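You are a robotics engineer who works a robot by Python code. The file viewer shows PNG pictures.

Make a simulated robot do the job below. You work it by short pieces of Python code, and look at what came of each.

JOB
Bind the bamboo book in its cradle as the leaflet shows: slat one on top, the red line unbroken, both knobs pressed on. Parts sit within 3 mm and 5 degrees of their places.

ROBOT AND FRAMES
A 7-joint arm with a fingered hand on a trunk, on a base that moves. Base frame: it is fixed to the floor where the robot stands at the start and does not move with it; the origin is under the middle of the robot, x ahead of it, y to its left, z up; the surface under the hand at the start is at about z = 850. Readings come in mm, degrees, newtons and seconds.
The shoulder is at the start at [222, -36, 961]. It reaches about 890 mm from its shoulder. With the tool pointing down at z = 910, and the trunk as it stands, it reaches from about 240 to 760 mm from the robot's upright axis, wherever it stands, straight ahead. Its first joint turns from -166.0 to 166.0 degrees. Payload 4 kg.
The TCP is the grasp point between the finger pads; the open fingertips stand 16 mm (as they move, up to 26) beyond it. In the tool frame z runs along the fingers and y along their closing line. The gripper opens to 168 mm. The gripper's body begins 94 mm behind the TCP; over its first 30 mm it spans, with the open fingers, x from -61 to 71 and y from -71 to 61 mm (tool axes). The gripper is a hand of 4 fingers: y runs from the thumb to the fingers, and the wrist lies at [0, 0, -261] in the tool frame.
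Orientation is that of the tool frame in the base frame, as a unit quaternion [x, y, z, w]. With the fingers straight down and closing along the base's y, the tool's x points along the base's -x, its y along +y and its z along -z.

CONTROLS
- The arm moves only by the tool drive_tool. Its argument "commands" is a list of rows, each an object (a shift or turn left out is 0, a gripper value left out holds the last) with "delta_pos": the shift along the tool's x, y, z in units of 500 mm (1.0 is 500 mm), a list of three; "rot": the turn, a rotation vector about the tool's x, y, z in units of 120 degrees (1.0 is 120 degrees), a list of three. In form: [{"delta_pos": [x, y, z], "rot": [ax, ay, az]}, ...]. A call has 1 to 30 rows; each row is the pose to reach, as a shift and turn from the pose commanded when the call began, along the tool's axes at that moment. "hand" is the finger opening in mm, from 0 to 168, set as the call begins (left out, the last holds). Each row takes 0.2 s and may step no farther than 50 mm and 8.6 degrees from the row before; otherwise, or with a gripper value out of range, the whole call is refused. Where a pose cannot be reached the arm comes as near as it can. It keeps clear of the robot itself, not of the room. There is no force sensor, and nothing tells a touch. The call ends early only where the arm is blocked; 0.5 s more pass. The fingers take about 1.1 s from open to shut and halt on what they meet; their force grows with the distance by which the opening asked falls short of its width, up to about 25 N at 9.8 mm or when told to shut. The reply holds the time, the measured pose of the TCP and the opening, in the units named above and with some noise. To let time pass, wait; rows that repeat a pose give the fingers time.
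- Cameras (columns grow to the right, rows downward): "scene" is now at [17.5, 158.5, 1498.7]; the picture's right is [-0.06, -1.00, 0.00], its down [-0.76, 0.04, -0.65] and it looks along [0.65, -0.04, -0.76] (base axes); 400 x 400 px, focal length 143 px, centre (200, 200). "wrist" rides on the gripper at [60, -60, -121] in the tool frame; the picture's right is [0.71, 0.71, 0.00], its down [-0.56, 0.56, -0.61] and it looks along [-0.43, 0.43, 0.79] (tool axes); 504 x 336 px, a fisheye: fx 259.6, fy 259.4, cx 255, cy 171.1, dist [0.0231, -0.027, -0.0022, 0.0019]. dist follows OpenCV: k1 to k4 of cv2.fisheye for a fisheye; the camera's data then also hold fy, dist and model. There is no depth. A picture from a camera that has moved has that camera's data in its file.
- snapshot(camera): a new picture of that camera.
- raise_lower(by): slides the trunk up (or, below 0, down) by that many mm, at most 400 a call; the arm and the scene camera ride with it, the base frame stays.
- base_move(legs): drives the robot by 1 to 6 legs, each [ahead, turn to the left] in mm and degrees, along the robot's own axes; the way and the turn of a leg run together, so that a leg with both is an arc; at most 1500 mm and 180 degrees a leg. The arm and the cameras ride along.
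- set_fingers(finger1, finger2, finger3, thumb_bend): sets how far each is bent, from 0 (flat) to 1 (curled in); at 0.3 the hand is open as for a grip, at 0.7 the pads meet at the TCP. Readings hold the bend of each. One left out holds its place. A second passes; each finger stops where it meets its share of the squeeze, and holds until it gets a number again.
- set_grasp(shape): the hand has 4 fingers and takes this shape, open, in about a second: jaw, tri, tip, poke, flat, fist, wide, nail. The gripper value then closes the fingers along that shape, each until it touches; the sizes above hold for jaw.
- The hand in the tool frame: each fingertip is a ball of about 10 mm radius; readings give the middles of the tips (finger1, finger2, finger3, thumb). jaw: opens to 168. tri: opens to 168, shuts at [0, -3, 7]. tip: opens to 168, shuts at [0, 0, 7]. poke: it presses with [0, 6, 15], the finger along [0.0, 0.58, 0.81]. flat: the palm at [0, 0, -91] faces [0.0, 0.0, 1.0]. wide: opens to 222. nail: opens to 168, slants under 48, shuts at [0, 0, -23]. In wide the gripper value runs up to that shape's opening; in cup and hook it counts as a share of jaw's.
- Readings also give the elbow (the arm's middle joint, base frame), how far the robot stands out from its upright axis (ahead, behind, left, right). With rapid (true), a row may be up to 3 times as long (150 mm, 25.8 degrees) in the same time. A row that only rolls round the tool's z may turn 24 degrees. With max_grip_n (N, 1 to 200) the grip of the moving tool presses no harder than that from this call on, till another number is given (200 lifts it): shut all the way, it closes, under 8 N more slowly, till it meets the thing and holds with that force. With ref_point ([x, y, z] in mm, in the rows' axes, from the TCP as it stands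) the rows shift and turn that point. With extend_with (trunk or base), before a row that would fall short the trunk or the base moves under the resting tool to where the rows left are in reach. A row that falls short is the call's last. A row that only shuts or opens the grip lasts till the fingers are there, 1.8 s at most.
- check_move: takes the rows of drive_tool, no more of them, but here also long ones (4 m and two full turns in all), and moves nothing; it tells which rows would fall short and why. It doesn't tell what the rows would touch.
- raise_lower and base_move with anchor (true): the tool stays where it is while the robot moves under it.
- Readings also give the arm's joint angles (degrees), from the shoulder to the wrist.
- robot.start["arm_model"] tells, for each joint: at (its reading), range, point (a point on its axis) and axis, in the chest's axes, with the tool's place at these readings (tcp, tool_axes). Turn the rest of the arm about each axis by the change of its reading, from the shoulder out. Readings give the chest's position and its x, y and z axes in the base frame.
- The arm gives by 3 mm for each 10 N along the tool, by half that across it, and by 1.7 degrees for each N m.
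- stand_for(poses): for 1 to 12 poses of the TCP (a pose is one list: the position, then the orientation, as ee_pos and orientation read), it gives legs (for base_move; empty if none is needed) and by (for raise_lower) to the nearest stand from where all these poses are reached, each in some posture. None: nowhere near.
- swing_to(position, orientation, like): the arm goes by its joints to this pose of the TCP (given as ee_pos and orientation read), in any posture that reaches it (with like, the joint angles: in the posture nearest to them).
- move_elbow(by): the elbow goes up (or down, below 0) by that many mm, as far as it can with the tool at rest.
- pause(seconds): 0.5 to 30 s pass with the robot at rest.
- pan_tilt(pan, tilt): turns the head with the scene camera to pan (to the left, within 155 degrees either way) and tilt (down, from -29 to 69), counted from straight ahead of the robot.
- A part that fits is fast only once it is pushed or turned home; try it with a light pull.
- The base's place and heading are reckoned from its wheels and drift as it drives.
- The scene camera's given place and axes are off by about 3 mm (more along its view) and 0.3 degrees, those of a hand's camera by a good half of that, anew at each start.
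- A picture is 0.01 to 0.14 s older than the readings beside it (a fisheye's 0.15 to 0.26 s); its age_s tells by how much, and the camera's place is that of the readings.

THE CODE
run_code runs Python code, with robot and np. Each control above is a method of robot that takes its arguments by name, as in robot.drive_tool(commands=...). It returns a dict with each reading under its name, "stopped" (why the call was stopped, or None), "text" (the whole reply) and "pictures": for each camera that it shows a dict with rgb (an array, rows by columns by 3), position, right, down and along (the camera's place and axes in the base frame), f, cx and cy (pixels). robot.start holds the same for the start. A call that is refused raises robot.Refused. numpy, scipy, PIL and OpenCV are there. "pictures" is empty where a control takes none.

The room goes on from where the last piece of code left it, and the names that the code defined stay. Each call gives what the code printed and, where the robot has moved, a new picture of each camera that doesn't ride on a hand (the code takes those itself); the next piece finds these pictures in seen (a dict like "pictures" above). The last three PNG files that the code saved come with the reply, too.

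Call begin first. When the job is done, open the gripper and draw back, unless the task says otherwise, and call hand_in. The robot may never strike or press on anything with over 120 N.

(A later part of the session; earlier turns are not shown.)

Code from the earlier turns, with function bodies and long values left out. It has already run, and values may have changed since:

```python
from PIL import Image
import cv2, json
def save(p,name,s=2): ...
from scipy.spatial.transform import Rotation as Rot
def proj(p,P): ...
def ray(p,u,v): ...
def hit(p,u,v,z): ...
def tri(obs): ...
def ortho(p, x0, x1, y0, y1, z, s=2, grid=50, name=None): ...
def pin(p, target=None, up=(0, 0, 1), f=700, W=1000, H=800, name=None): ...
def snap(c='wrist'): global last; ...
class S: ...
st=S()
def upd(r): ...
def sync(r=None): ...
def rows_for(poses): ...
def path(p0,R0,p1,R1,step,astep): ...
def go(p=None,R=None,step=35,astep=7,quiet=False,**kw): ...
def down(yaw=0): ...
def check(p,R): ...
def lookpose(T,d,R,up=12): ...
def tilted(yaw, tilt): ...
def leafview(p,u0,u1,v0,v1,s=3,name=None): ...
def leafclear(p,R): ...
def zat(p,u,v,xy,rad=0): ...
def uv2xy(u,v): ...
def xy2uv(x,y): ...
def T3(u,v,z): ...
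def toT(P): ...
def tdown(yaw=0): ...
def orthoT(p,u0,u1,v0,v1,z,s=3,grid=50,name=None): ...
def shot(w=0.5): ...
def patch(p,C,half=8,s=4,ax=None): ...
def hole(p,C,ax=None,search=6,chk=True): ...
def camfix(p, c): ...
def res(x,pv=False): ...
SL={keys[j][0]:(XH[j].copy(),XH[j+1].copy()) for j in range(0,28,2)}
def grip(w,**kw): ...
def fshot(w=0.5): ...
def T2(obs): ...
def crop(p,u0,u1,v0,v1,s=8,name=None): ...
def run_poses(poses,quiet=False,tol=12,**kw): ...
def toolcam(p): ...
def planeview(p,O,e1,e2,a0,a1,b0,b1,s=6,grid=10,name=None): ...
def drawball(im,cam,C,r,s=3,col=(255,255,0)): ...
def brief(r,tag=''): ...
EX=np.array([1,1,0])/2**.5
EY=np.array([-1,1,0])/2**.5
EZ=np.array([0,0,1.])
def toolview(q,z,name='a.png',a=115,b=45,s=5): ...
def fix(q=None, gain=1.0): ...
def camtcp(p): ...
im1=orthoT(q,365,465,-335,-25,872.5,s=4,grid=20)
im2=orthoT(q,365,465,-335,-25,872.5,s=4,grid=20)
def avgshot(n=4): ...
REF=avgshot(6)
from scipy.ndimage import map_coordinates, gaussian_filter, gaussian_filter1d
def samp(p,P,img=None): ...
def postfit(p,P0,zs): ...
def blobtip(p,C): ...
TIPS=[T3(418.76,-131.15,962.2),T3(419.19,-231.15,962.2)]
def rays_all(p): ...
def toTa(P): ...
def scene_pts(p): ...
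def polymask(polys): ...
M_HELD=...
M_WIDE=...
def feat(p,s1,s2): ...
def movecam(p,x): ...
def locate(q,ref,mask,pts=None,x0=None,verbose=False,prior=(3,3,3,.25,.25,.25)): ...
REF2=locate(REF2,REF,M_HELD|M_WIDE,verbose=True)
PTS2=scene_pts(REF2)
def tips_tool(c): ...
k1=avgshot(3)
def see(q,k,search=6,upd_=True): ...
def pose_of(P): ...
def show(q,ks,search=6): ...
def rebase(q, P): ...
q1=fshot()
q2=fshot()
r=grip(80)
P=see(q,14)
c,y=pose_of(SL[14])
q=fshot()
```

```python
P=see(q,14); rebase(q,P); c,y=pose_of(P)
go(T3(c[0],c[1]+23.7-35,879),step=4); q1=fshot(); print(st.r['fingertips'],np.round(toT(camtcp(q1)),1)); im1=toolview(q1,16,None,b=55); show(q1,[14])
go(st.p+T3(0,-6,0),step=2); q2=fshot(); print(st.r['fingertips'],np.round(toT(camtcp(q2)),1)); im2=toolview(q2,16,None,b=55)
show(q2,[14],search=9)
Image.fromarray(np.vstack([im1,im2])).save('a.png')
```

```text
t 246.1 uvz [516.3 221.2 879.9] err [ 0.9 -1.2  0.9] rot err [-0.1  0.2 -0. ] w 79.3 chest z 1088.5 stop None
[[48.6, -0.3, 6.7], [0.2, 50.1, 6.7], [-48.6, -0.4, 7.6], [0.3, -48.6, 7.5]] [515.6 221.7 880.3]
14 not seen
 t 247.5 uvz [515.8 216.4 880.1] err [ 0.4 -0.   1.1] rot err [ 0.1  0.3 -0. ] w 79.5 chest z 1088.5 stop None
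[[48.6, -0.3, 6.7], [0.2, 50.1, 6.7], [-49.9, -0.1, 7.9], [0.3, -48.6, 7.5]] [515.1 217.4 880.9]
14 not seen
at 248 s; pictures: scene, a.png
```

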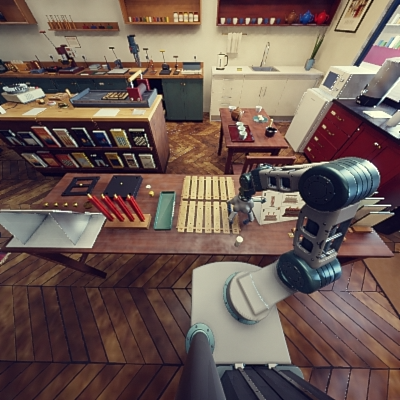

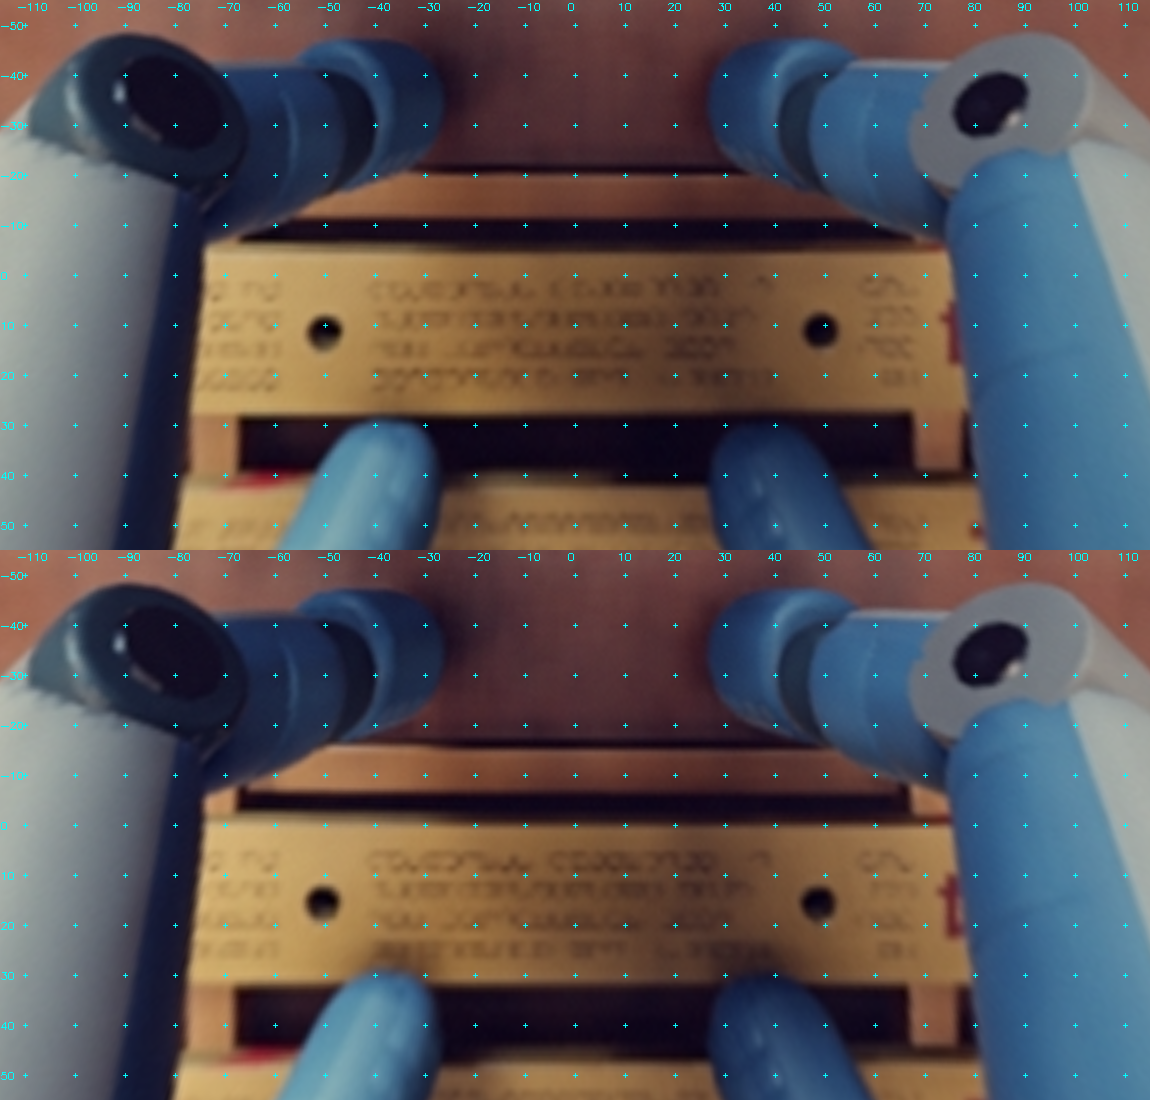

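```python
def hole(p,C,ax=None,search=6,chk=True,rad=3.4,info=False):
    C=np.array(C,float); e1,e2=(np.array([1,0,0.]),np.array([0,1,0.])) if ax is None else ax
    o=patch(p,C,half=search+6,s=3,ax=ax)
    if o is None: return None
    im,P,a,b=o; g=np.log(im[...,:2].mean(-1)+10).astype(np.float32); rr=np.hypot(a,b)
    k=np.hypot(*np.mgrid[-18:19,-18:19])/3; ker=((k>4.3)&(k<6))/((k>4.3)&(k<6)).sum()-(k<2.8)/(k<2.8).sum()
    sc=cv2.filter2D(g,-1,ker.astype(np.float32)); sc[rr>search]=-9; i=np.unravel_index(sc.argmax(),sc.shape); C=P[i]
    if chk and sc[i]<0.35: return None
    G=p.get('rgbf',p['rgb']).astype(np.float32)[...,:2].mean(-1)
    an=np.arange(32)*np.pi/16; D=np.cos(an)[:,None]*e1+np.sin(an)[:,None]*e2; rs=np.arange(1.2,5.8,0.05)
    for it in range(3):
        uv=proj(p,C+D[:,None,:]*rs[None,:,None]).astype(np.float32); pr=map_coordinates(G,[uv[...,1],uv[...,0]],order=3)
        gr=np.gradient(gaussian_filter1d(pr,4,axis=1),axis=1); gr[:,(rs<2.3)|(rs>4.7)]=0
        w2=np.clip(gr-0.7*gr.max(1,keepdims=True),0,None); re=(w2*rs).sum(1)/(w2.sum(1)+1e-9); w=gr.max(1)/pr[:,-8:].mean(1); w=(w/w.max())**2
        A=np.stack([np.cos(an),np.sin(an)],1); d=np.zeros(2)
        for j in range(5):
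            e=re-rad-A@d; ww=w/(1+(e/0.3)**2) if j else w; d=np.linalg.solve((A*ww[:,None]).T@A,(A*ww[:,None]).T@(re-rad))
        C=C+d[0]*e1+d[1]*e2
    e=re-rad-A@d
    if chk and (np.median(np.abs(e))>0.55): return None
    if info: return proj(p,C),np.round(re,1),np.round(w,1)
    return proj(p,C)
print(hole(k1,SL[2][0],info=True)); print(hole(q1,SL[14][0],info=True))
show(k1,[14,2,6,5]); show(q1,[14]); show(q2,[14])
go(st.p+T3(0,3.5,-2.5),step=2); q1=fshot(); print(st.r['fingertips'],np.round(toT(camtcp(q1)),1)); im1=toolview(q1,14,None,b=55); show(q1,[14])
go(st.p+T3(0,-7,0),step=2); q2=fshot(); print(st.r['fingertips'],np.round(toT(camtcp(q2)),1)); im2=toolview(q2,14,None,b=55)
show(q2,[14],search=9)
Image.fromarray(np.vstack([im1,im2])).save('a.png')
```

```text
(array([327.07443596, 133.05723934]), array([3.3, 3.4, 3.4, 3.5, 3.5, 3.6, 3.7, 3.6, 3.1, 3. , 3.2, 3.3, 3.3,
       3.2, 3.2, 3.5, 3.6, 3.5, 3.4, 3.4, 3.4, 3.4, 3.4, 3.3, 3.4, 3.4,
       3.4, 3.4, 3.4, 3.4, 3.3, 3.3]), array([0.9, 0.9, 0.9, 0.8, 0.7, 0.7, 0.7, 0.5, 0.5, 0.6, 0.6, 0.5, 0.6,
       0.6, 0.5, 0.6, 0.7, 0.8, 0.8, 0.8, 0.8, 0.8, 0.7, 0.7, 0.8, 0.7,
       0.7, 0.7, 0.8, 1. , 1. , 0.9], dtype=float32))
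(array([328.81989113, 161.3603396 ]), array([3.4, 3.3, 3.4, 3.5, 3.5, 3.4, 3.2, 3.2, 3.3, 3.4, 3.3, 3.4, 3.4,
       3.3, 3.3, 3.3, 3.3, 3.4, 3.4, 3.4, 3.4, 3.5, 3.5, 3.4, 3.3, 3.3,
       3.3, 3.3, 3.3, 3.3, 3.3, 3.4]), array([0.9, 0.9, 1. , 0.9, 0.8, 0.8, 0.8, 0.8, 0.9, 0.8, 0.6, 0.6, 0.7,
       0.7, 0.7, 0.8, 0.7, 0.7, 0.8, 0.9, 0.9, 0.8, 0.7, 0.7, 0.6, 0.7,
       0.7, 0.8, 0.8, 0.9, 0.9, 0.8], dtype=float32))
14 [515.1 234.7 863.8] -0.92
2 [514.7 281.7 863.9] -0.71
6 [518.8 328.9 863.8] -1.44
5 [517.3 375.8 863.7] -0.7
14 [516.3 233.5 863. ] -0.82
14 [516.4 233.6 863.5] -1.12
 t 248.9 uvz [515.9 221.2 876.8] err [0.5 1.2 0.3] rot err [ 0.1  0.3 -0. ] w 79.9 chest z 1088.5 stop None
[[48.6, -0.3, 6.7], [0.2, 50.1, 6.7], [-49.1, -0.7, 6.0], [0.3, -48.6, 7.5]] [514.9 220.8 877.5]
14 [515.3 233.6 862.3] -1.1
 t 250.6 uvz [516.3 212.2 877.2] err [ 0.9 -0.7  0.7] rot err [ 0.1  0.3 -0. ] w 79.9 chest z 1088.5 stop None
[[48.6, -0.3, 6.7], [0.2, 50.1, 6.7], [-50.0, 0.7, 6.9], [0.3, -48.6, 7.5]] [515.  212.7 878. ]
14 [515.8 225.7 862.6] -0.31
at 251 s; pictures: scene, a.png
```

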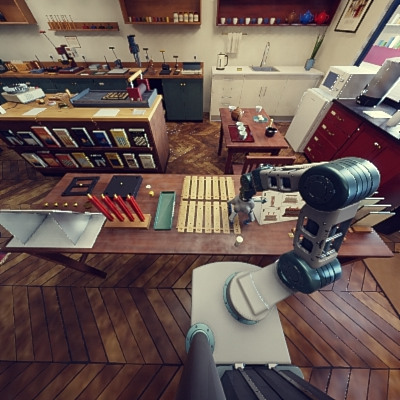

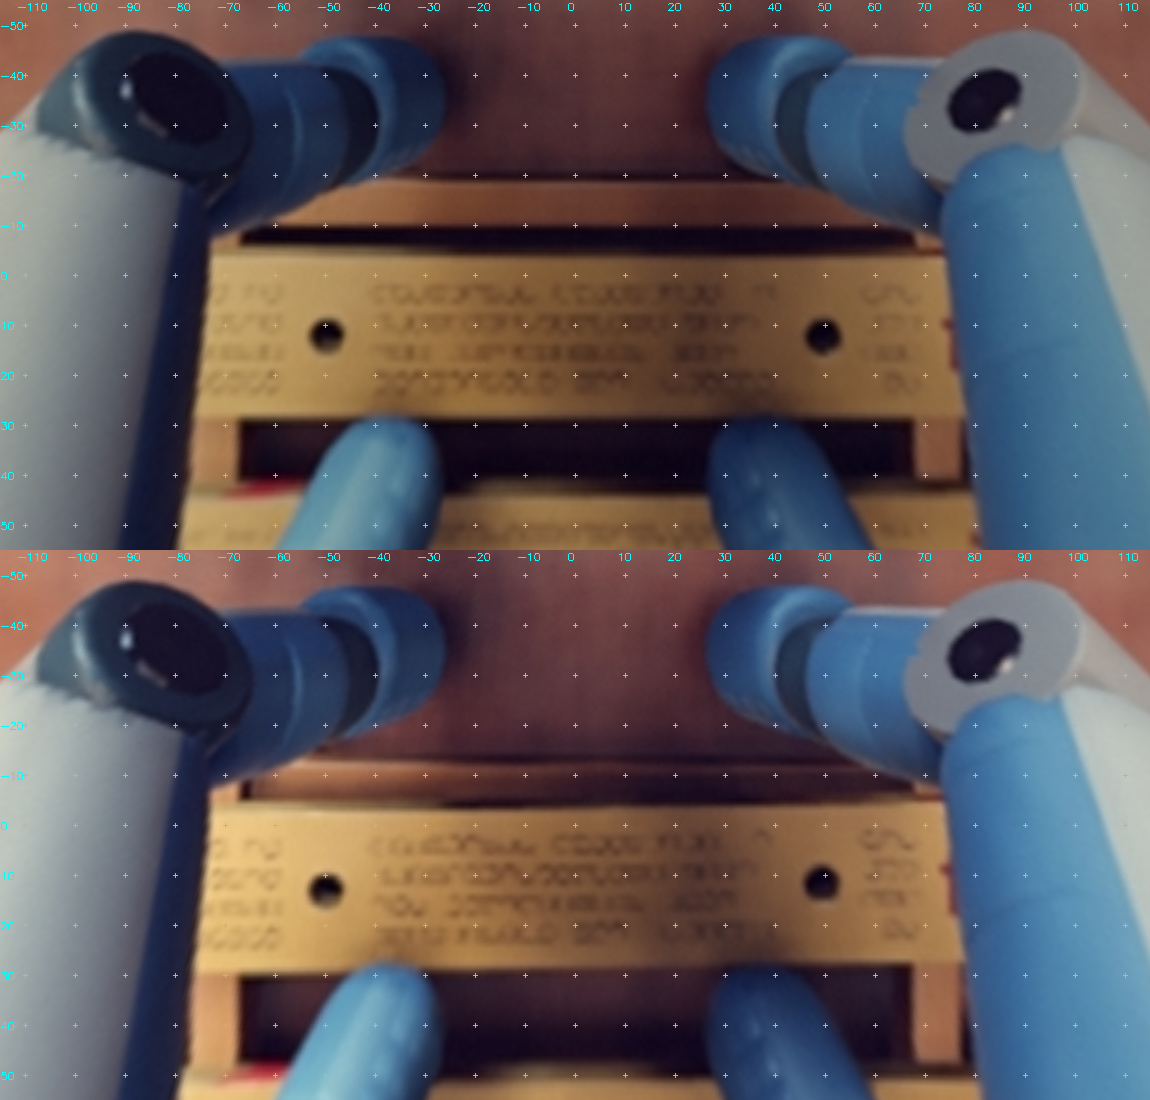

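```python
def held(q,z=5.5,search=6):
    # holes in the tool frame (ex, ey, z), slat taken as square to the tool's axis
    tc=toolcam(q); out=[]
    for s in (1,-1):
        h=hole(tc,s*50*EX+[0,0,z],ax=(EX,EY),search=search)
        if h is None: return None
        out.append(hit(tc,h[0],h[1],z))
    k=100/np.linalg.norm(out[0]-out[1]); c=tc['position']; out=[c+(X-c)*k for X in out]
    return np.array([[a@EX,a@EY,a[2]] for a in out])
go(st.p+T3(0,-4,0),step=2); go(st.p+T3(0,2,8),step=4)
q=fshot(); show(q,[14]); P=see(q,14); rebase(q,P); c,y=pose_of(P)
r=grip(62); print(r['fingertips'])
go(T3(c[0],c[1],882),tdown(45+y),step=4); q=fshot(); H=held(q,19); print(np.round(H,2)); toolview(q,19,b=55);
```

```text
t 252.0 uvz [516.7 208.2 878.6] err [ 1.3 -0.8  2.1] rot err [ 0.1  0.3 -0. ] w 79.4 chest z 1088.5 stop None
 t 252.8 uvz [516.3 210.1 886. ] err [ 0.9 -0.8  1.5] rot err [-0.1  0.2 -0. ] w 79.4 chest z 1088.5 stop None
14 [514.9 222.1 863.3] -0.59
[[39.1, -0.3, 6.0], [0.4, 38.6, 6.4], [-37.9, -0.9, 6.0], [0.2, -40.7, 5.9]]
 t 255.7 uvz [516.6 223.5 882.4] err [1.7 1.5 0.4] rot err [-0.2  0.2  0.3] w 62.1 chest z 1088.5 stop None
[[ 50.74  -0.3   19.67]
 [-49.26  -0.22  19.67]]
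at 256 s; pictures: scene, a.png
```

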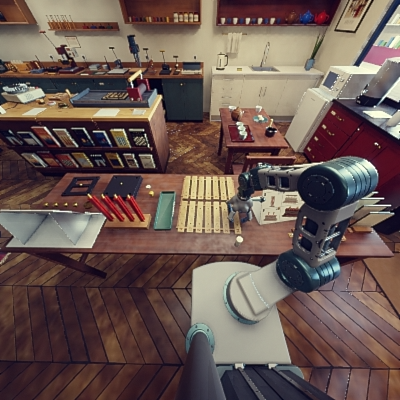

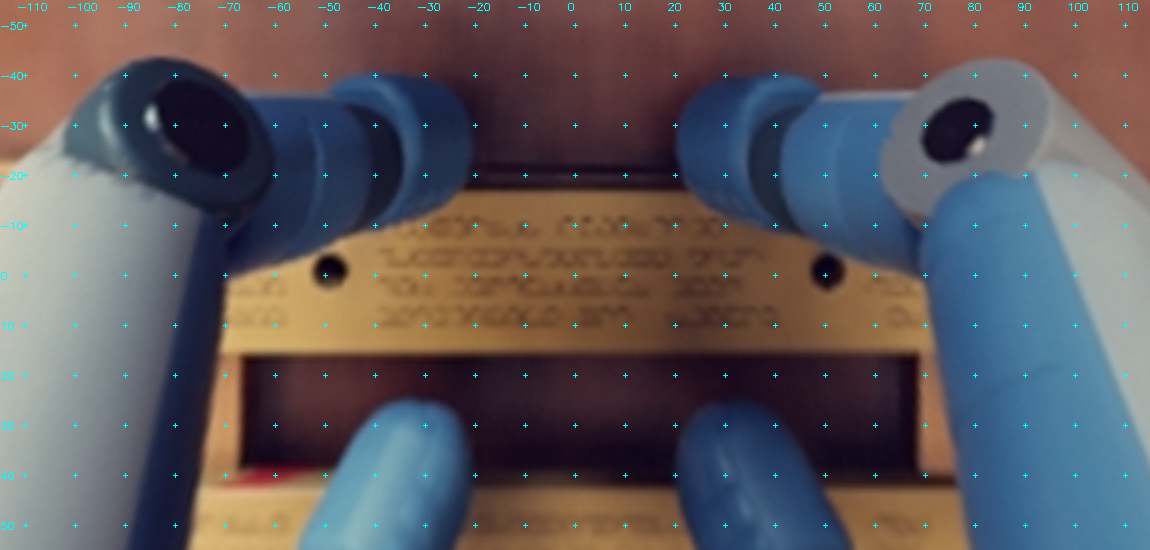

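```python
def tmove(ex=0,ey=0,ez=0,rz=0,step=4,quiet=True,**kw):
    return go(st.p+st.R.apply(EX*ex+EY*ey+EZ*ez),st.R*Rot.from_euler('z',rz,degrees=True),step=step,quiet=quiet,**kw)
tmove(0.5,0,14,quiet=False); q=fshot(); print(np.round(held(q),2),st.r['fingertips']); im1=toolview(q,5.5,None,b=45)
r=grip(0,max_grip_n=8); q=fshot(); print(np.round(held(q),2),st.r['width'],st.r['fingertips']); im2=toolview(q,5.5,None,b=45)
go(st.p+[0,0,20],step=5); q=fshot(); print(np.round(held(q),2),st.r['width'],st.r['fingertips']); im3=toolview(q,5.5,None,b=45)
Image.fromarray(np.vstack([im1,im2,im3])).save('a.png')
```

```text
t 257.3 uvz [514.9 221.  867.6] err [ 0.5 -1.1 -0.4] rot err [-0.1  0.2  0.3] w 62.1 chest z 1088.5 stop None
[[ 48.36   0.56   5.32]
 [-51.64   0.75   5.32]] [[40.2, 0.1, 7.4], [0.1, 40.2, 6.6], [-40.0, 1.1, 6.6], [-0.2, -41.2, 7.5]]
[[ 4.815e+01  4.000e-02  4.260e+00]
 [-5.185e+01  2.700e-01  4.260e+00]] 49.9 [[32.8, -0.2, 5.2], [-0.2, 33.0, 5.3], [-32.7, 0.4, 6.0], [0.2, -31.9, 5.7]]
 t 260.7 uvz [514.9 220.  887.5] err [ 0.6 -2.1 -0.5] rot err [-0.2  0.2  0.3] w 49.9 chest z 1088.5 stop None
[[ 48.14   0.     4.28]
 [-51.86   0.17   4.28]] 49.9 [[32.8, -0.2, 5.2], [-0.2, 33.0, 5.3], [-32.7, 0.4, 6.0], [0.2, -31.9, 5.7]]
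at 261 s; pictures: scene, a.png
```

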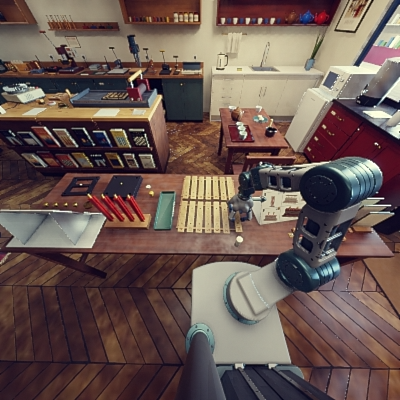

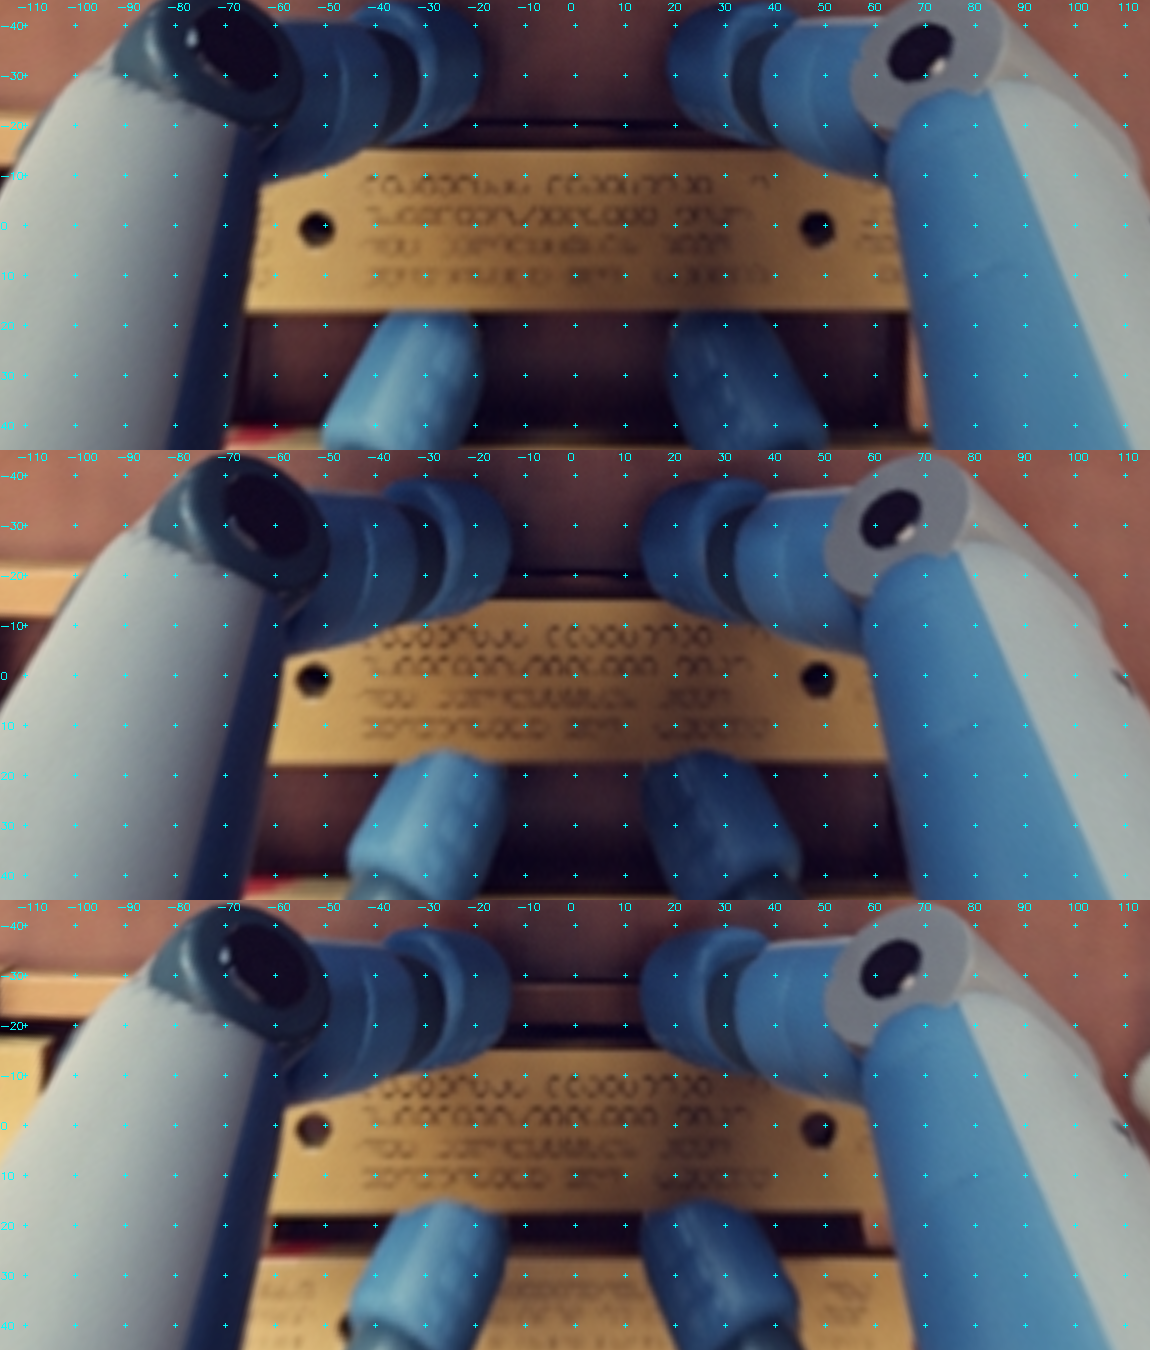

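```python
YC=-45+0.35
def carry():
    t=toT(st.p)
    go(T3(t[0],t[1]+(15 if t[1]<260 else 0),960),step=25,quiet=True)
    if t[0]>600: go(T3(t[0],max(t[1],300),990),step=30,quiet=True)
    go(T3(460,max(310,min(t[1],400)),1000),step=35,quiet=True); go(T3(420,290,1000),tdown(YC),step=35,astep=8,quiet=True)
    go(T3(419,-181,992),step=40,quiet=True)
    q=fshot(); fix(q); return q
def err_now(n=1,z=5,verbose=True,H=None):
    q=fshot() if n==1 else avgshot(n)
    c=locate(q,REF2,M_HELD,PTS2); T=tips_tool(c); Hn=held(q,z)
    Hh=Hn if H is None else H
    if Hh is None: print('holes not seen'); return q,c,T,None,None
    # post axis (world vertical) in the tool frame
    up=c['R'].inv().apply([0,0,1]); up=np.array([up@EX,up@EY,up[2]])
    Tp=T+np.outer((Hh[:,2]+2-T[:,2])/up[2],up); E=Tp-Hh
    e=E[:,:2].mean(0); rz=np.degrees((E[0,1]-E[1,1])/100); gap=(T[:,2]-Hh[:,2]).mean()-4
    if verbose: print('  cc %.2f'%c['cc'],'holes',None if Hn is None else np.round(Hn,1).tolist(),'off',np.round(e,2),'rz %.2f'%rz,'gap %.1f'%gap)
    return q,c,T,Hn,(e,rz,gap,E)
carry(); go(T3(419,-181,982),step=5)
q,c,T,H,(e,rz,gap,E)=err_now(); save(q,'w.png')
```

```text
t 270.5 uvz [ 418.8 -181.5  981.7] err [-0.2 -0.5 -0.3] rot err [-0.   0.4  0.2] w 50.2 chest z 1090.4 stop None
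  cc 0.95 holes [[48.1, 0.4, 4.1], [-51.9, 0.7, 4.1]] off [0.76 0.53] rz 0.40 gap 11.1
at 271 s; pictures: scene, w.png
```

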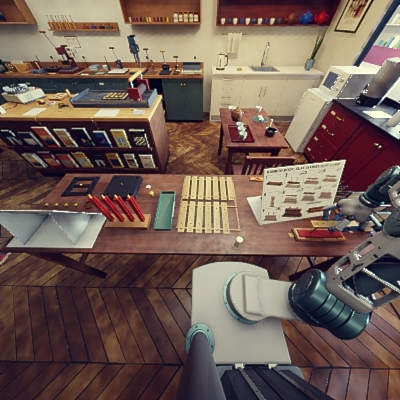

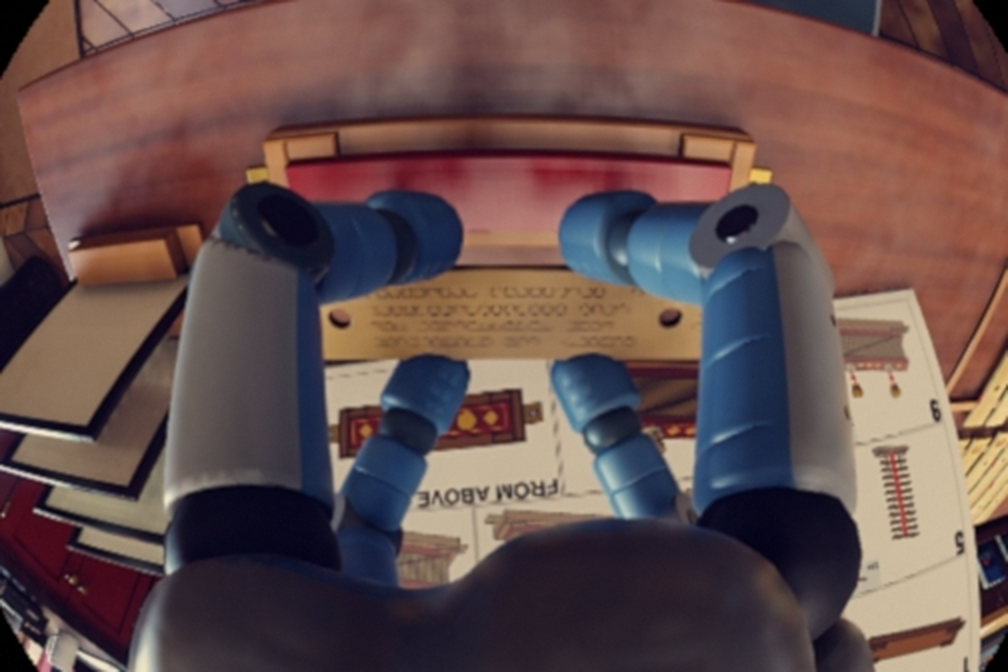

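```python
H0=np.array([[48.14,0.1,4.25],[-51.86,0.3,4.25]])
def servo(H0,gap_t=2.5,tol=0.55,nmax=10):
    for i in range(nmax):
        q,c,T,Hn,(e,rz,gap,E)=err_now(H=H0,z=H0[0,2])
        if c['cc']<0.75: raise RuntimeError('poor match')
        if np.linalg.norm(E[:,:2],axis=1).max()<tol and abs(gap-gap_t)<1.3: return q,c,gap
        g=1.0 if np.linalg.norm(e)>1 else 0.85
        dz=gap-gap_t if abs(gap-gap_t)>0.8 else 0
        tmove(e[0]*g,e[1]*g,dz,rz*0.8 if abs(rz)>0.15 else 0,step=5)
    print('servo not settled'); return None
o=servo(H0); q,c,gap=o; im0=toolview(q,4.25,None,a=70,b=25,s=8)
tmove(0,0,gap+2.5,step=2); q,c,T,Hn,ee=err_now(H=H0); im1=toolview(q,4.25,None,a=70,b=25,s=8)
Image.fromarray(np.vstack([im0,im1])).save('a.png')
```

```text
cc 0.95 holes [[48.1, 0.4, 4.2], [-51.9, 0.7, 4.2]] off [0.74 0.82] rz 0.38 gap 11.1
  cc 0.96 holes [[48.2, 0.4, 4.3], [-51.8, 0.2, 4.3]] off [-0.88  0.35] rz -0.06 gap 2.8
  cc 0.96 holes [[48.3, 0.5, 4.6], [-51.7, 0.3, 4.6]] off [-0.04  0.36] rz -0.02 gap 2.7
  cc 0.97 holes [[48.3, 0.5, 4.3], [-51.7, -0.0, 4.3]] off [-1.31 -1.47] rz -0.08 gap -2.0
at 276 s; pictures: scene, a.png
```

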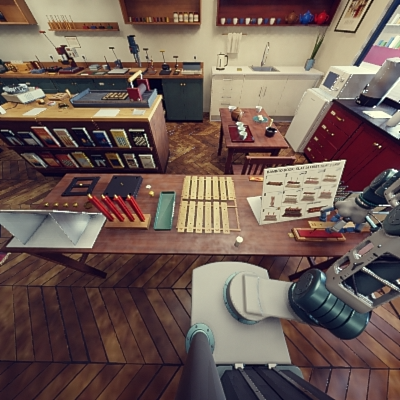

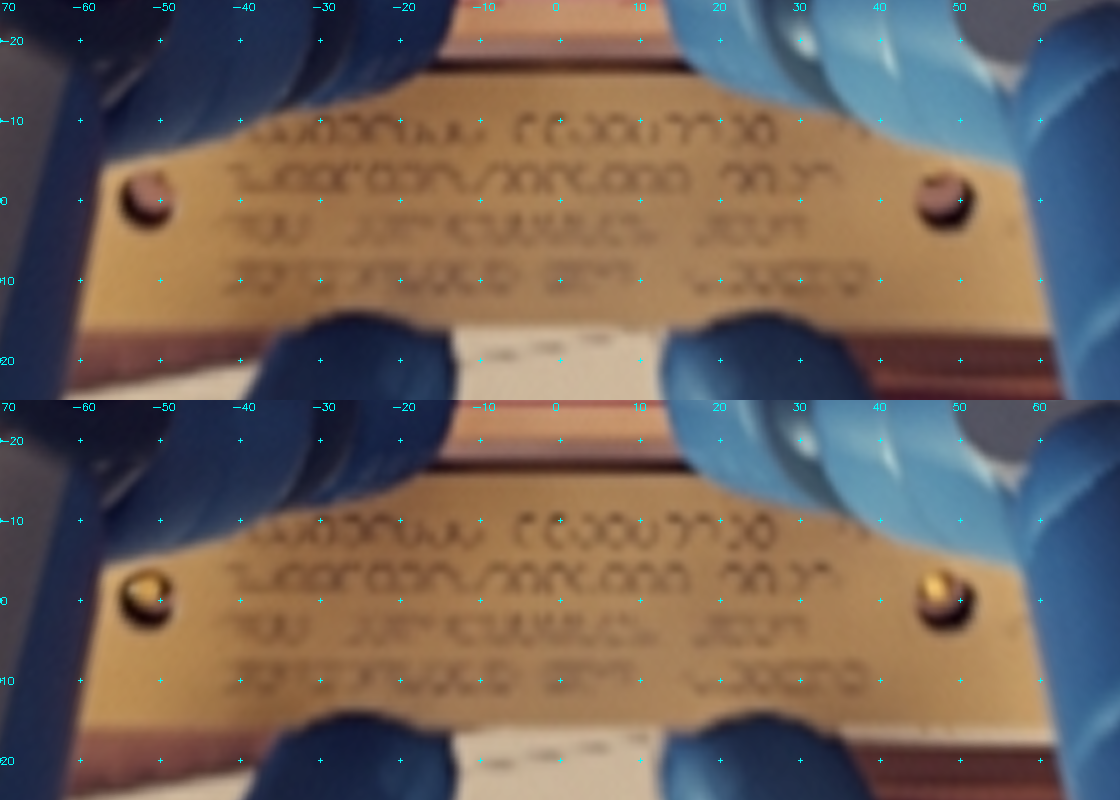

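```python
e=ee[0]; tmove(e[0]*.8,e[1]*.8,3,step=3); q,c,T,Hn,ee=err_now(H=H0); im0=toolview(q,4.25,None,a=70,b=25,s=8)
e=ee[0]; tmove(e[0]*.8,e[1]*.8,12,step=4); q,c,T,Hn,ee=err_now(H=H0); im1=toolview(q,4.25,None,a=70,b=25,s=8)
e=ee[0]; tmove(e[0]*.8,e[1]*.8,20,step=5); q,c,T,Hn,ee=err_now(H=H0); im2=toolview(q,4.25,None,a=70,b=25,s=8)
Image.fromarray(np.vstack([im0,im1,im2])).save('a.png'); print(toT(camtcp(c)),st.r['fingertips'])
```

```text
cc 0.97 holes [[48.4, 0.5, 4.0], [-51.6, 0.2, 4.0]] off [ 0.11 -0.54] rz 0.06 gap -4.7
  cc 0.95 holes [[48.4, 0.1, 4.1], [-51.6, 0.1, 4.1]] off [0.32 0.16] rz 0.00 gap -17.9
  cc 0.89 holes [[48.3, -0.3, 3.7], [-51.7, 0.2, 3.7]] off [0.68 0.89] rz -0.03 gap -38.7
[ 417.93757248 -179.93043154  931.73338143] [[32.1, 0.5, 5.8], [-1.2, 32.0, 5.7], [-32.1, 0.9, 5.9], [0.6, -32.3, 5.5]]
at 281 s; pictures: scene, a.png
```

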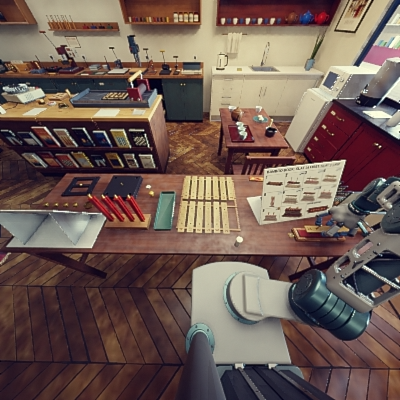

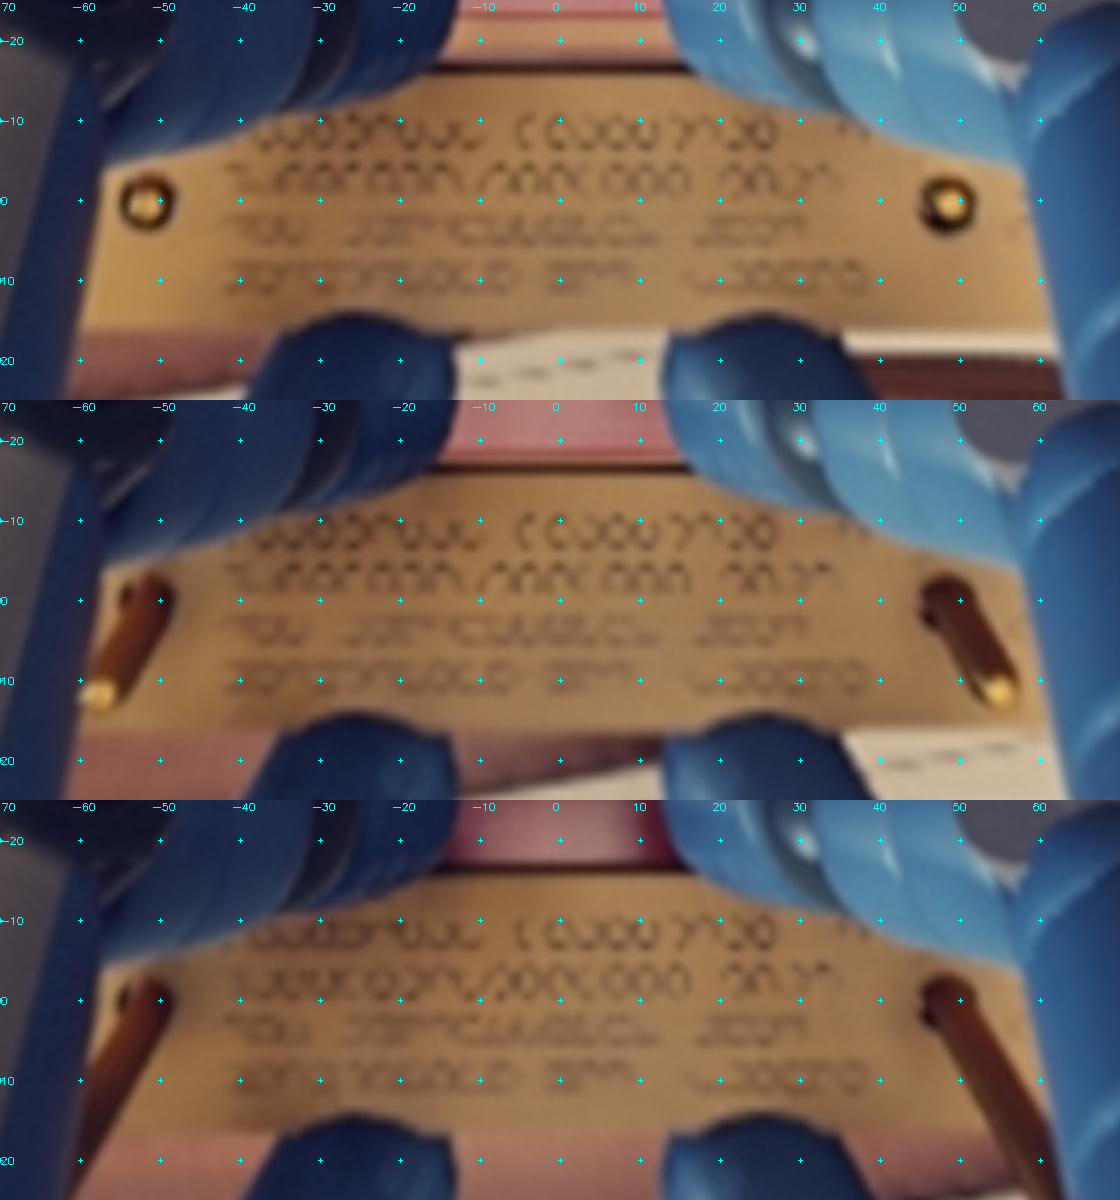

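```python
e=ee[0]; tmove(e[0]*.8,e[1]*.8,20,step=5); q,c,T,Hn,ee=err_now(H=H0); z=toT(camtcp(c))[2]; print(z)
e=ee[0]; tmove(e[0]*.8,e[1]*.8,z-895,step=4); q,c,T,Hn,ee=err_now(H=H0); print(toT(camtcp(c))); im0=toolview(q,4.25,None,a=70,b=35,s=8)
r=grip(70); q=fshot(); im1=toolview(q,12,None,a=70,b=35,s=8)
go(st.p+[0,0,90],step=18); r=robot.set_grasp(shape='wide'); upd(r); q=fshot(); save(q,'w.png')
Image.fromarray(np.vstack([im0,im1])).save('a.png')
```

```text
cc 0.73 holes [[48.4, 0.0, 3.8], [-51.6, -0.0, 3.8]] off [-0.44 -0.31] rz -0.14 gap -58.7
911.754352905455
  cc 0.62 holes [[48.2, 0.2, 4.2], [-51.8, 0.4, 4.2]] off [-1.2  0.5] rz -0.11 gap -75.7
[ 418.32392497 -178.0474575   894.70266787]
 t 287.8 uvz [ 420.3 -181.5  984.4] err [ 1.2 -0.  -2.1] rot err [0.  0.3 0.1] w 72.4 chest z 1090.9 stop None
at 289 s; pictures: scene, w.png, a.png
```

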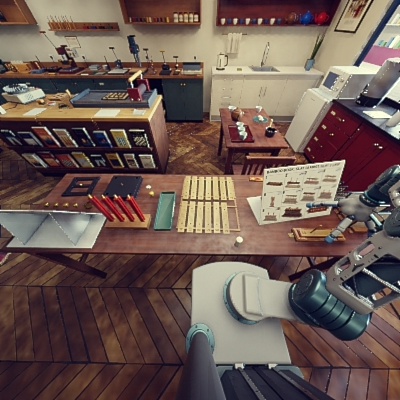

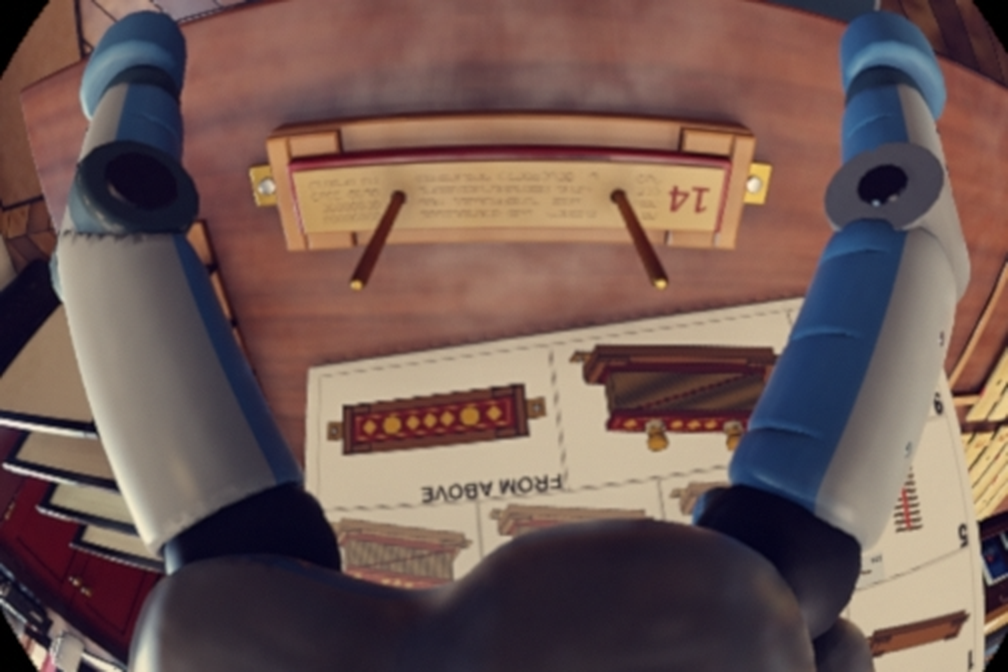

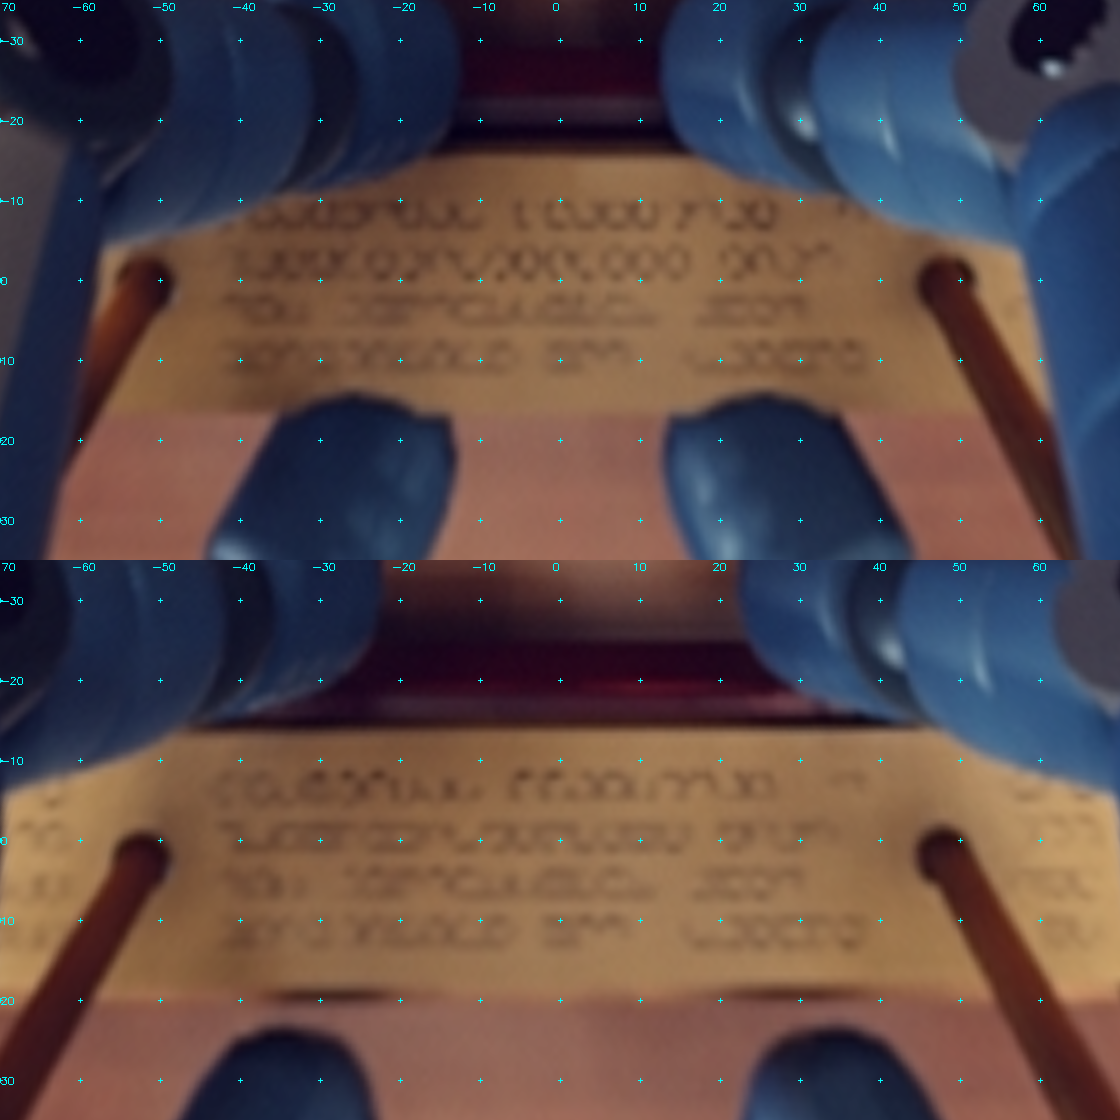

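```python
def retips(q,mask=None,verbose=True):
    global TIPS
    c=locate(q,REF,M_WIDE,PTS1)
    t=[blobtip(c,T) for T in TIPS]; k=100/np.linalg.norm(t[0]-t[1]); p=c['position']; t=[p+(X-p)*k for X in t]
    t=[X+T3(0.32,0.3,-0.5) for X in t]
    if verbose: print('  tips',np.round(toT(t[0]),2),np.round(toT(t[1]),2),'cc %.2f'%c['cc'])
    return c,t
PTS1=scene_pts(REF)
c,t=retips(q); print([np.round(toT(T),2) for T in TIPS])
LCORN=T3(634,135,1108)
def armclear():
    el=np.array(st.r['elbow']); wr=st.mp+st.mR.apply([0,0,-261]); d=wr-el; s=np.clip((LCORN-el)@d/(d@d),0,1); return np.linalg.norm(el+s*d-LCORN)
YR=44.0
def to_rack(u,v):
    go(T3(420,-181,1005),step=20,quiet=True); r=robot.set_grasp(shape='jaw'); upd(r); grip(62,max_grip_n=8)
    go(T3(420,290,1005),step=45,quiet=True); go(T3(470,max(330,min(v,420)),1000),tdown(YR),step=40,astep=8,quiet=True)
    go(T3(u,max(v,300),960),step=40,quiet=True); q=fshot(); fix(q)
def look_slat(k,ey=6,z=885,search=7):
    c,y=pose_of(SL[k]); t=toT(st.p)
    if np.hypot(t[0]-c[0],t[1]-c[1]+ey)>15:
        if t[2]<892: go(T3(t[0],t[1],894),step=10,quiet=True)
        go(T3(c[0],c[1]-ey,max(894,min(t[2],905))),tdown(YR),step=25,quiet=True)
    go(T3(c[0],c[1]-ey,z),tdown(YR),step=8,quiet=True)
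    q=fshot(); P=see(q,k,search)
    if P is None: save(q,'w.png'); raise RuntimeError(f'slat {k} not seen')
    rebase(q,P); c,y=pose_of(P); return q,c,y
def push(k,vt):
    q,c,y=look_slat(k); dv=vt-c[1]; s=np.sign(dv); c0=c.copy()
    if abs(dv)<1.5: print('slat',k,'stays at',np.round(c,1)); return q
    v0=c[1]+s*4.8
    go(T3(c[0],v0,883),step=5,quiet=True); go(T3(c[0],v0,877.5),step=3,quiet=True)
    d1=min(3,abs(dv)); go(T3(c[0],v0+s*d1,877),step=2,quiet=True)
    if abs(dv)>3: go(T3(c[0],v0+s*min(6,abs(dv)),875.8),step=2,quiet=True)
    if abs(dv)>6: go(T3(c[0],v0+s*(abs(dv)-0.8),875.8),step=4,quiet=True)
    go(st.p+T3(0,-s*1.5,9),step=4,quiet=True)
    SL[k]=tuple(X+T3(0,dv,0) for X in SL[k]); q,c,y=look_slat(k)
    print('slat',k,np.round(c0,1),'->',np.round(c,1),'yaw %.1f'%y,'chest',st.r['chest position'][2],'arm clear %.0f'%armclear()); return q
to_rack(515,290)
q=push(2,229); save(q,'w.png')
```

```text
tips [ 418.69 -131.05  961.92] [ 419.05 -231.05  961.92] cc 0.91
[array([ 418.76, -131.15,  962.2 ]), array([ 419.19, -231.15,  962.2 ])]
slat 2 [515.6 280.7 863.3] -> [515.2 230.6 862.9] yaw -1.5 chest 1085.3 arm clear 152
at 310 s; pictures: scene, w.png
```

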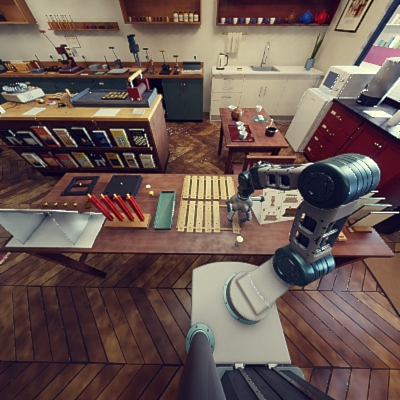

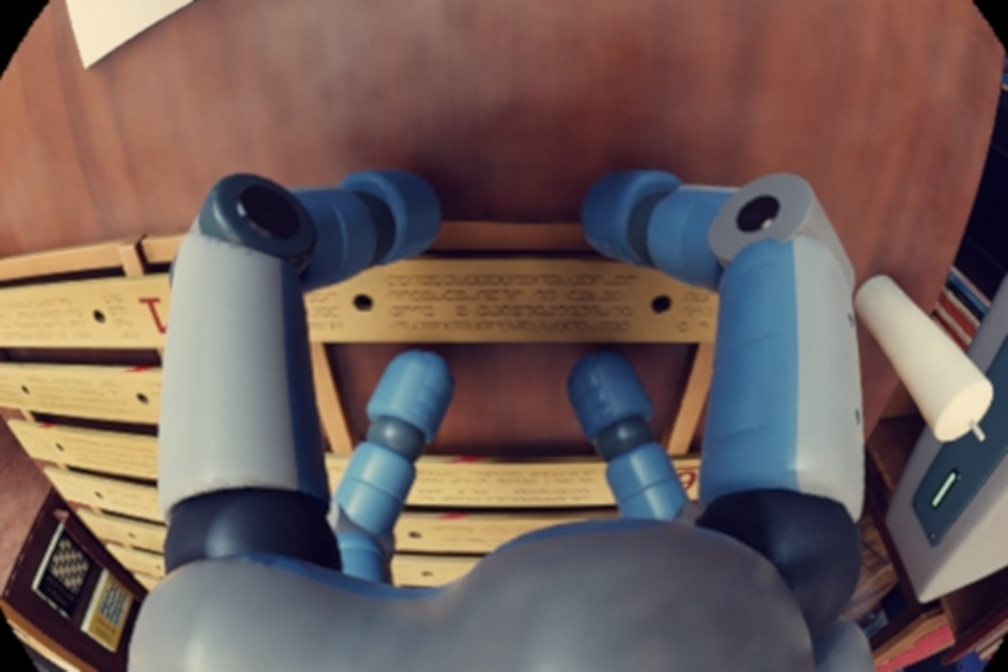

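```python
for k,v in [(6,287),(5,346),(8,405),(13,464),(4,524)]:
    q=push(k,v)
go(st.p+[0,0,60],step=20,quiet=True); go(T3(517,440,960),quiet=True); r=grip(168); q=fshot(); orthoT(q,390,700,180,620,863,s=2.5,name='a.png'); grip(62);
```

```text
slat 6 [519.3 330.1 862.5] -> [520.3 287.3 863.1] yaw -1.3 chest 1085.4 arm clear 189
slat 5 [518.8 380.1 863.5] -> [516.3 350.4 862.2] yaw -0.9 chest 1085.3 arm clear 238
slat 8 [518.3 423.2 862.6] -> [518.4 406.5 863.4] yaw -1.2 chest 1085.3 arm clear 282
slat 13 [519.4 473.5 862.9] -> [519.6 469.4 862.8] yaw 0.5 chest 1085.3 arm clear 320
slat 4 [521.7 515.2 863.4] -> [521.7 522.8 863.1] yaw -0.7 chest 1085.4 arm clear 352
at 363 s; pictures: scene, a.png
```

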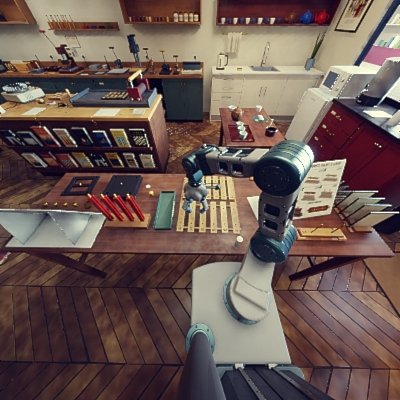

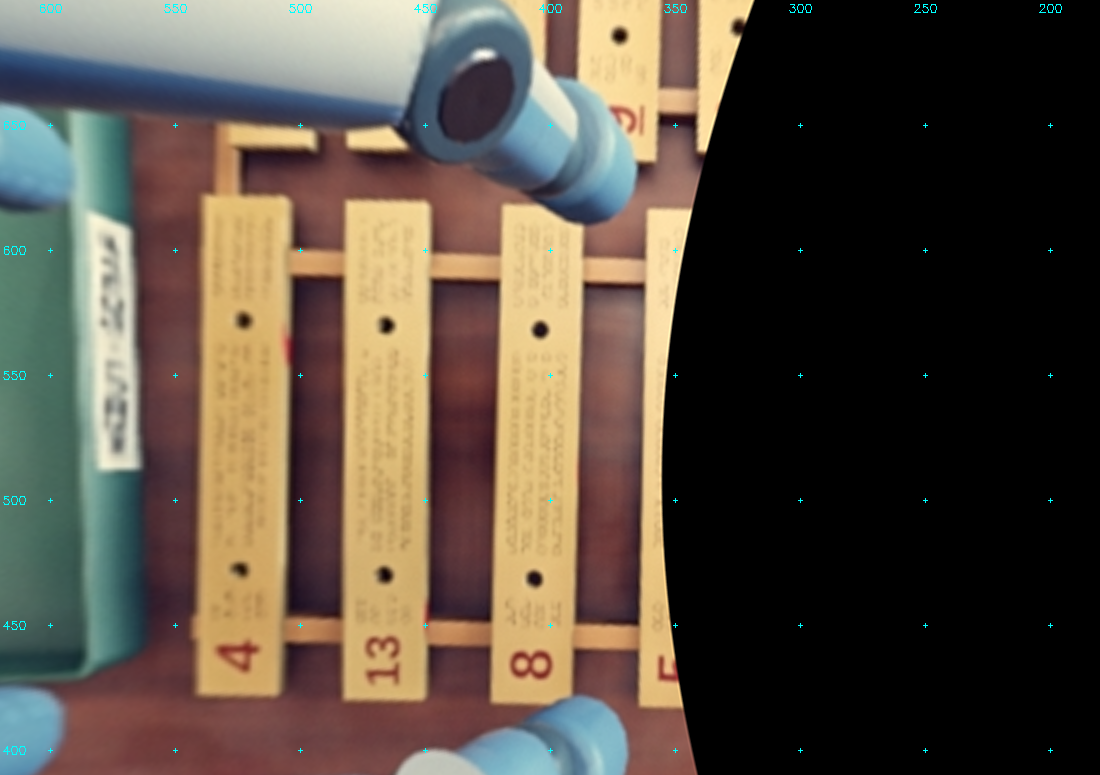

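```python
def pick(k,ztop=5.3,force=8):
    q,c,y=look_slat(k,ey=4)
    go(T3(c[0],c[1],881.5),tdown(45+y),step=4,quiet=True); q=fshot(); H=held(q,18.5)
    if H is None: raise RuntimeError('holes not seen before descent')
    m=H.mean(0); rz=np.degrees((H[0,1]-H[1,1])/100); print('  before descent',np.round(m,1),'rz %.1f'%rz)
    if abs(m[1])>0.9 or abs(m[0])>1.5:
        tmove(m[0],m[1],0,rz*0.8); q=fshot(); H=held(q,18.5)
        if H is not None: m=H.mean(0); print('  again',np.round(m,1))
        else: m=np.array([0,0,m[2]])
    tmove(m[0]*0.7,m[1]*0.7,m[2]-ztop,step=4); q=fshot(); H=held(q,ztop); m=H.mean(0); print('  down',np.round(H,1).tolist())
    if m[2]>ztop+1.2 or m[2]<ztop-1.8:
        tmove(0,m[1]*0.5,m[2]-ztop); q=fshot(); H=held(q,ztop); m=H.mean(0); print('  down2',np.round(H,1).tolist())
    if abs(m[2]-ztop)>2.2: toolview(q,ztop); raise RuntimeError('depth off')
    r=grip(0,max_grip_n=force); q=fshot(); H1=held(q,4.5); print('  closed',r['width'],np.round(H1,1).tolist())
    go(st.p+[0,0,16],step=5,quiet=True); q=avgshot(2); H=held(q,4.5); print('  lifted',np.round(H,2).tolist(),'arm clear %.0f'%armclear())
    if H is None or np.abs(H-H1).max()>1.2: toolview(q,4.5); raise RuntimeError('slat shifted')
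    return H,q
pre=look_slat(13,ey=40,z=905)[0] if False else None
H0,q=pick(13); save(q,'w.png')
```

```text
before descent [-0.4 -0.4 18.3] rz -0.3
  down [[50.4, -0.9, 5.4], [-49.6, -0.3, 5.4]]
  closed 48.2 [[49.6, -0.2, 4.6], [-50.4, -0.1, 4.6]]
  lifted [[49.53, -0.29, 4.68], [-50.47, -0.15, 4.68]] arm clear 324
at 371 s; pictures: scene, w.png
```

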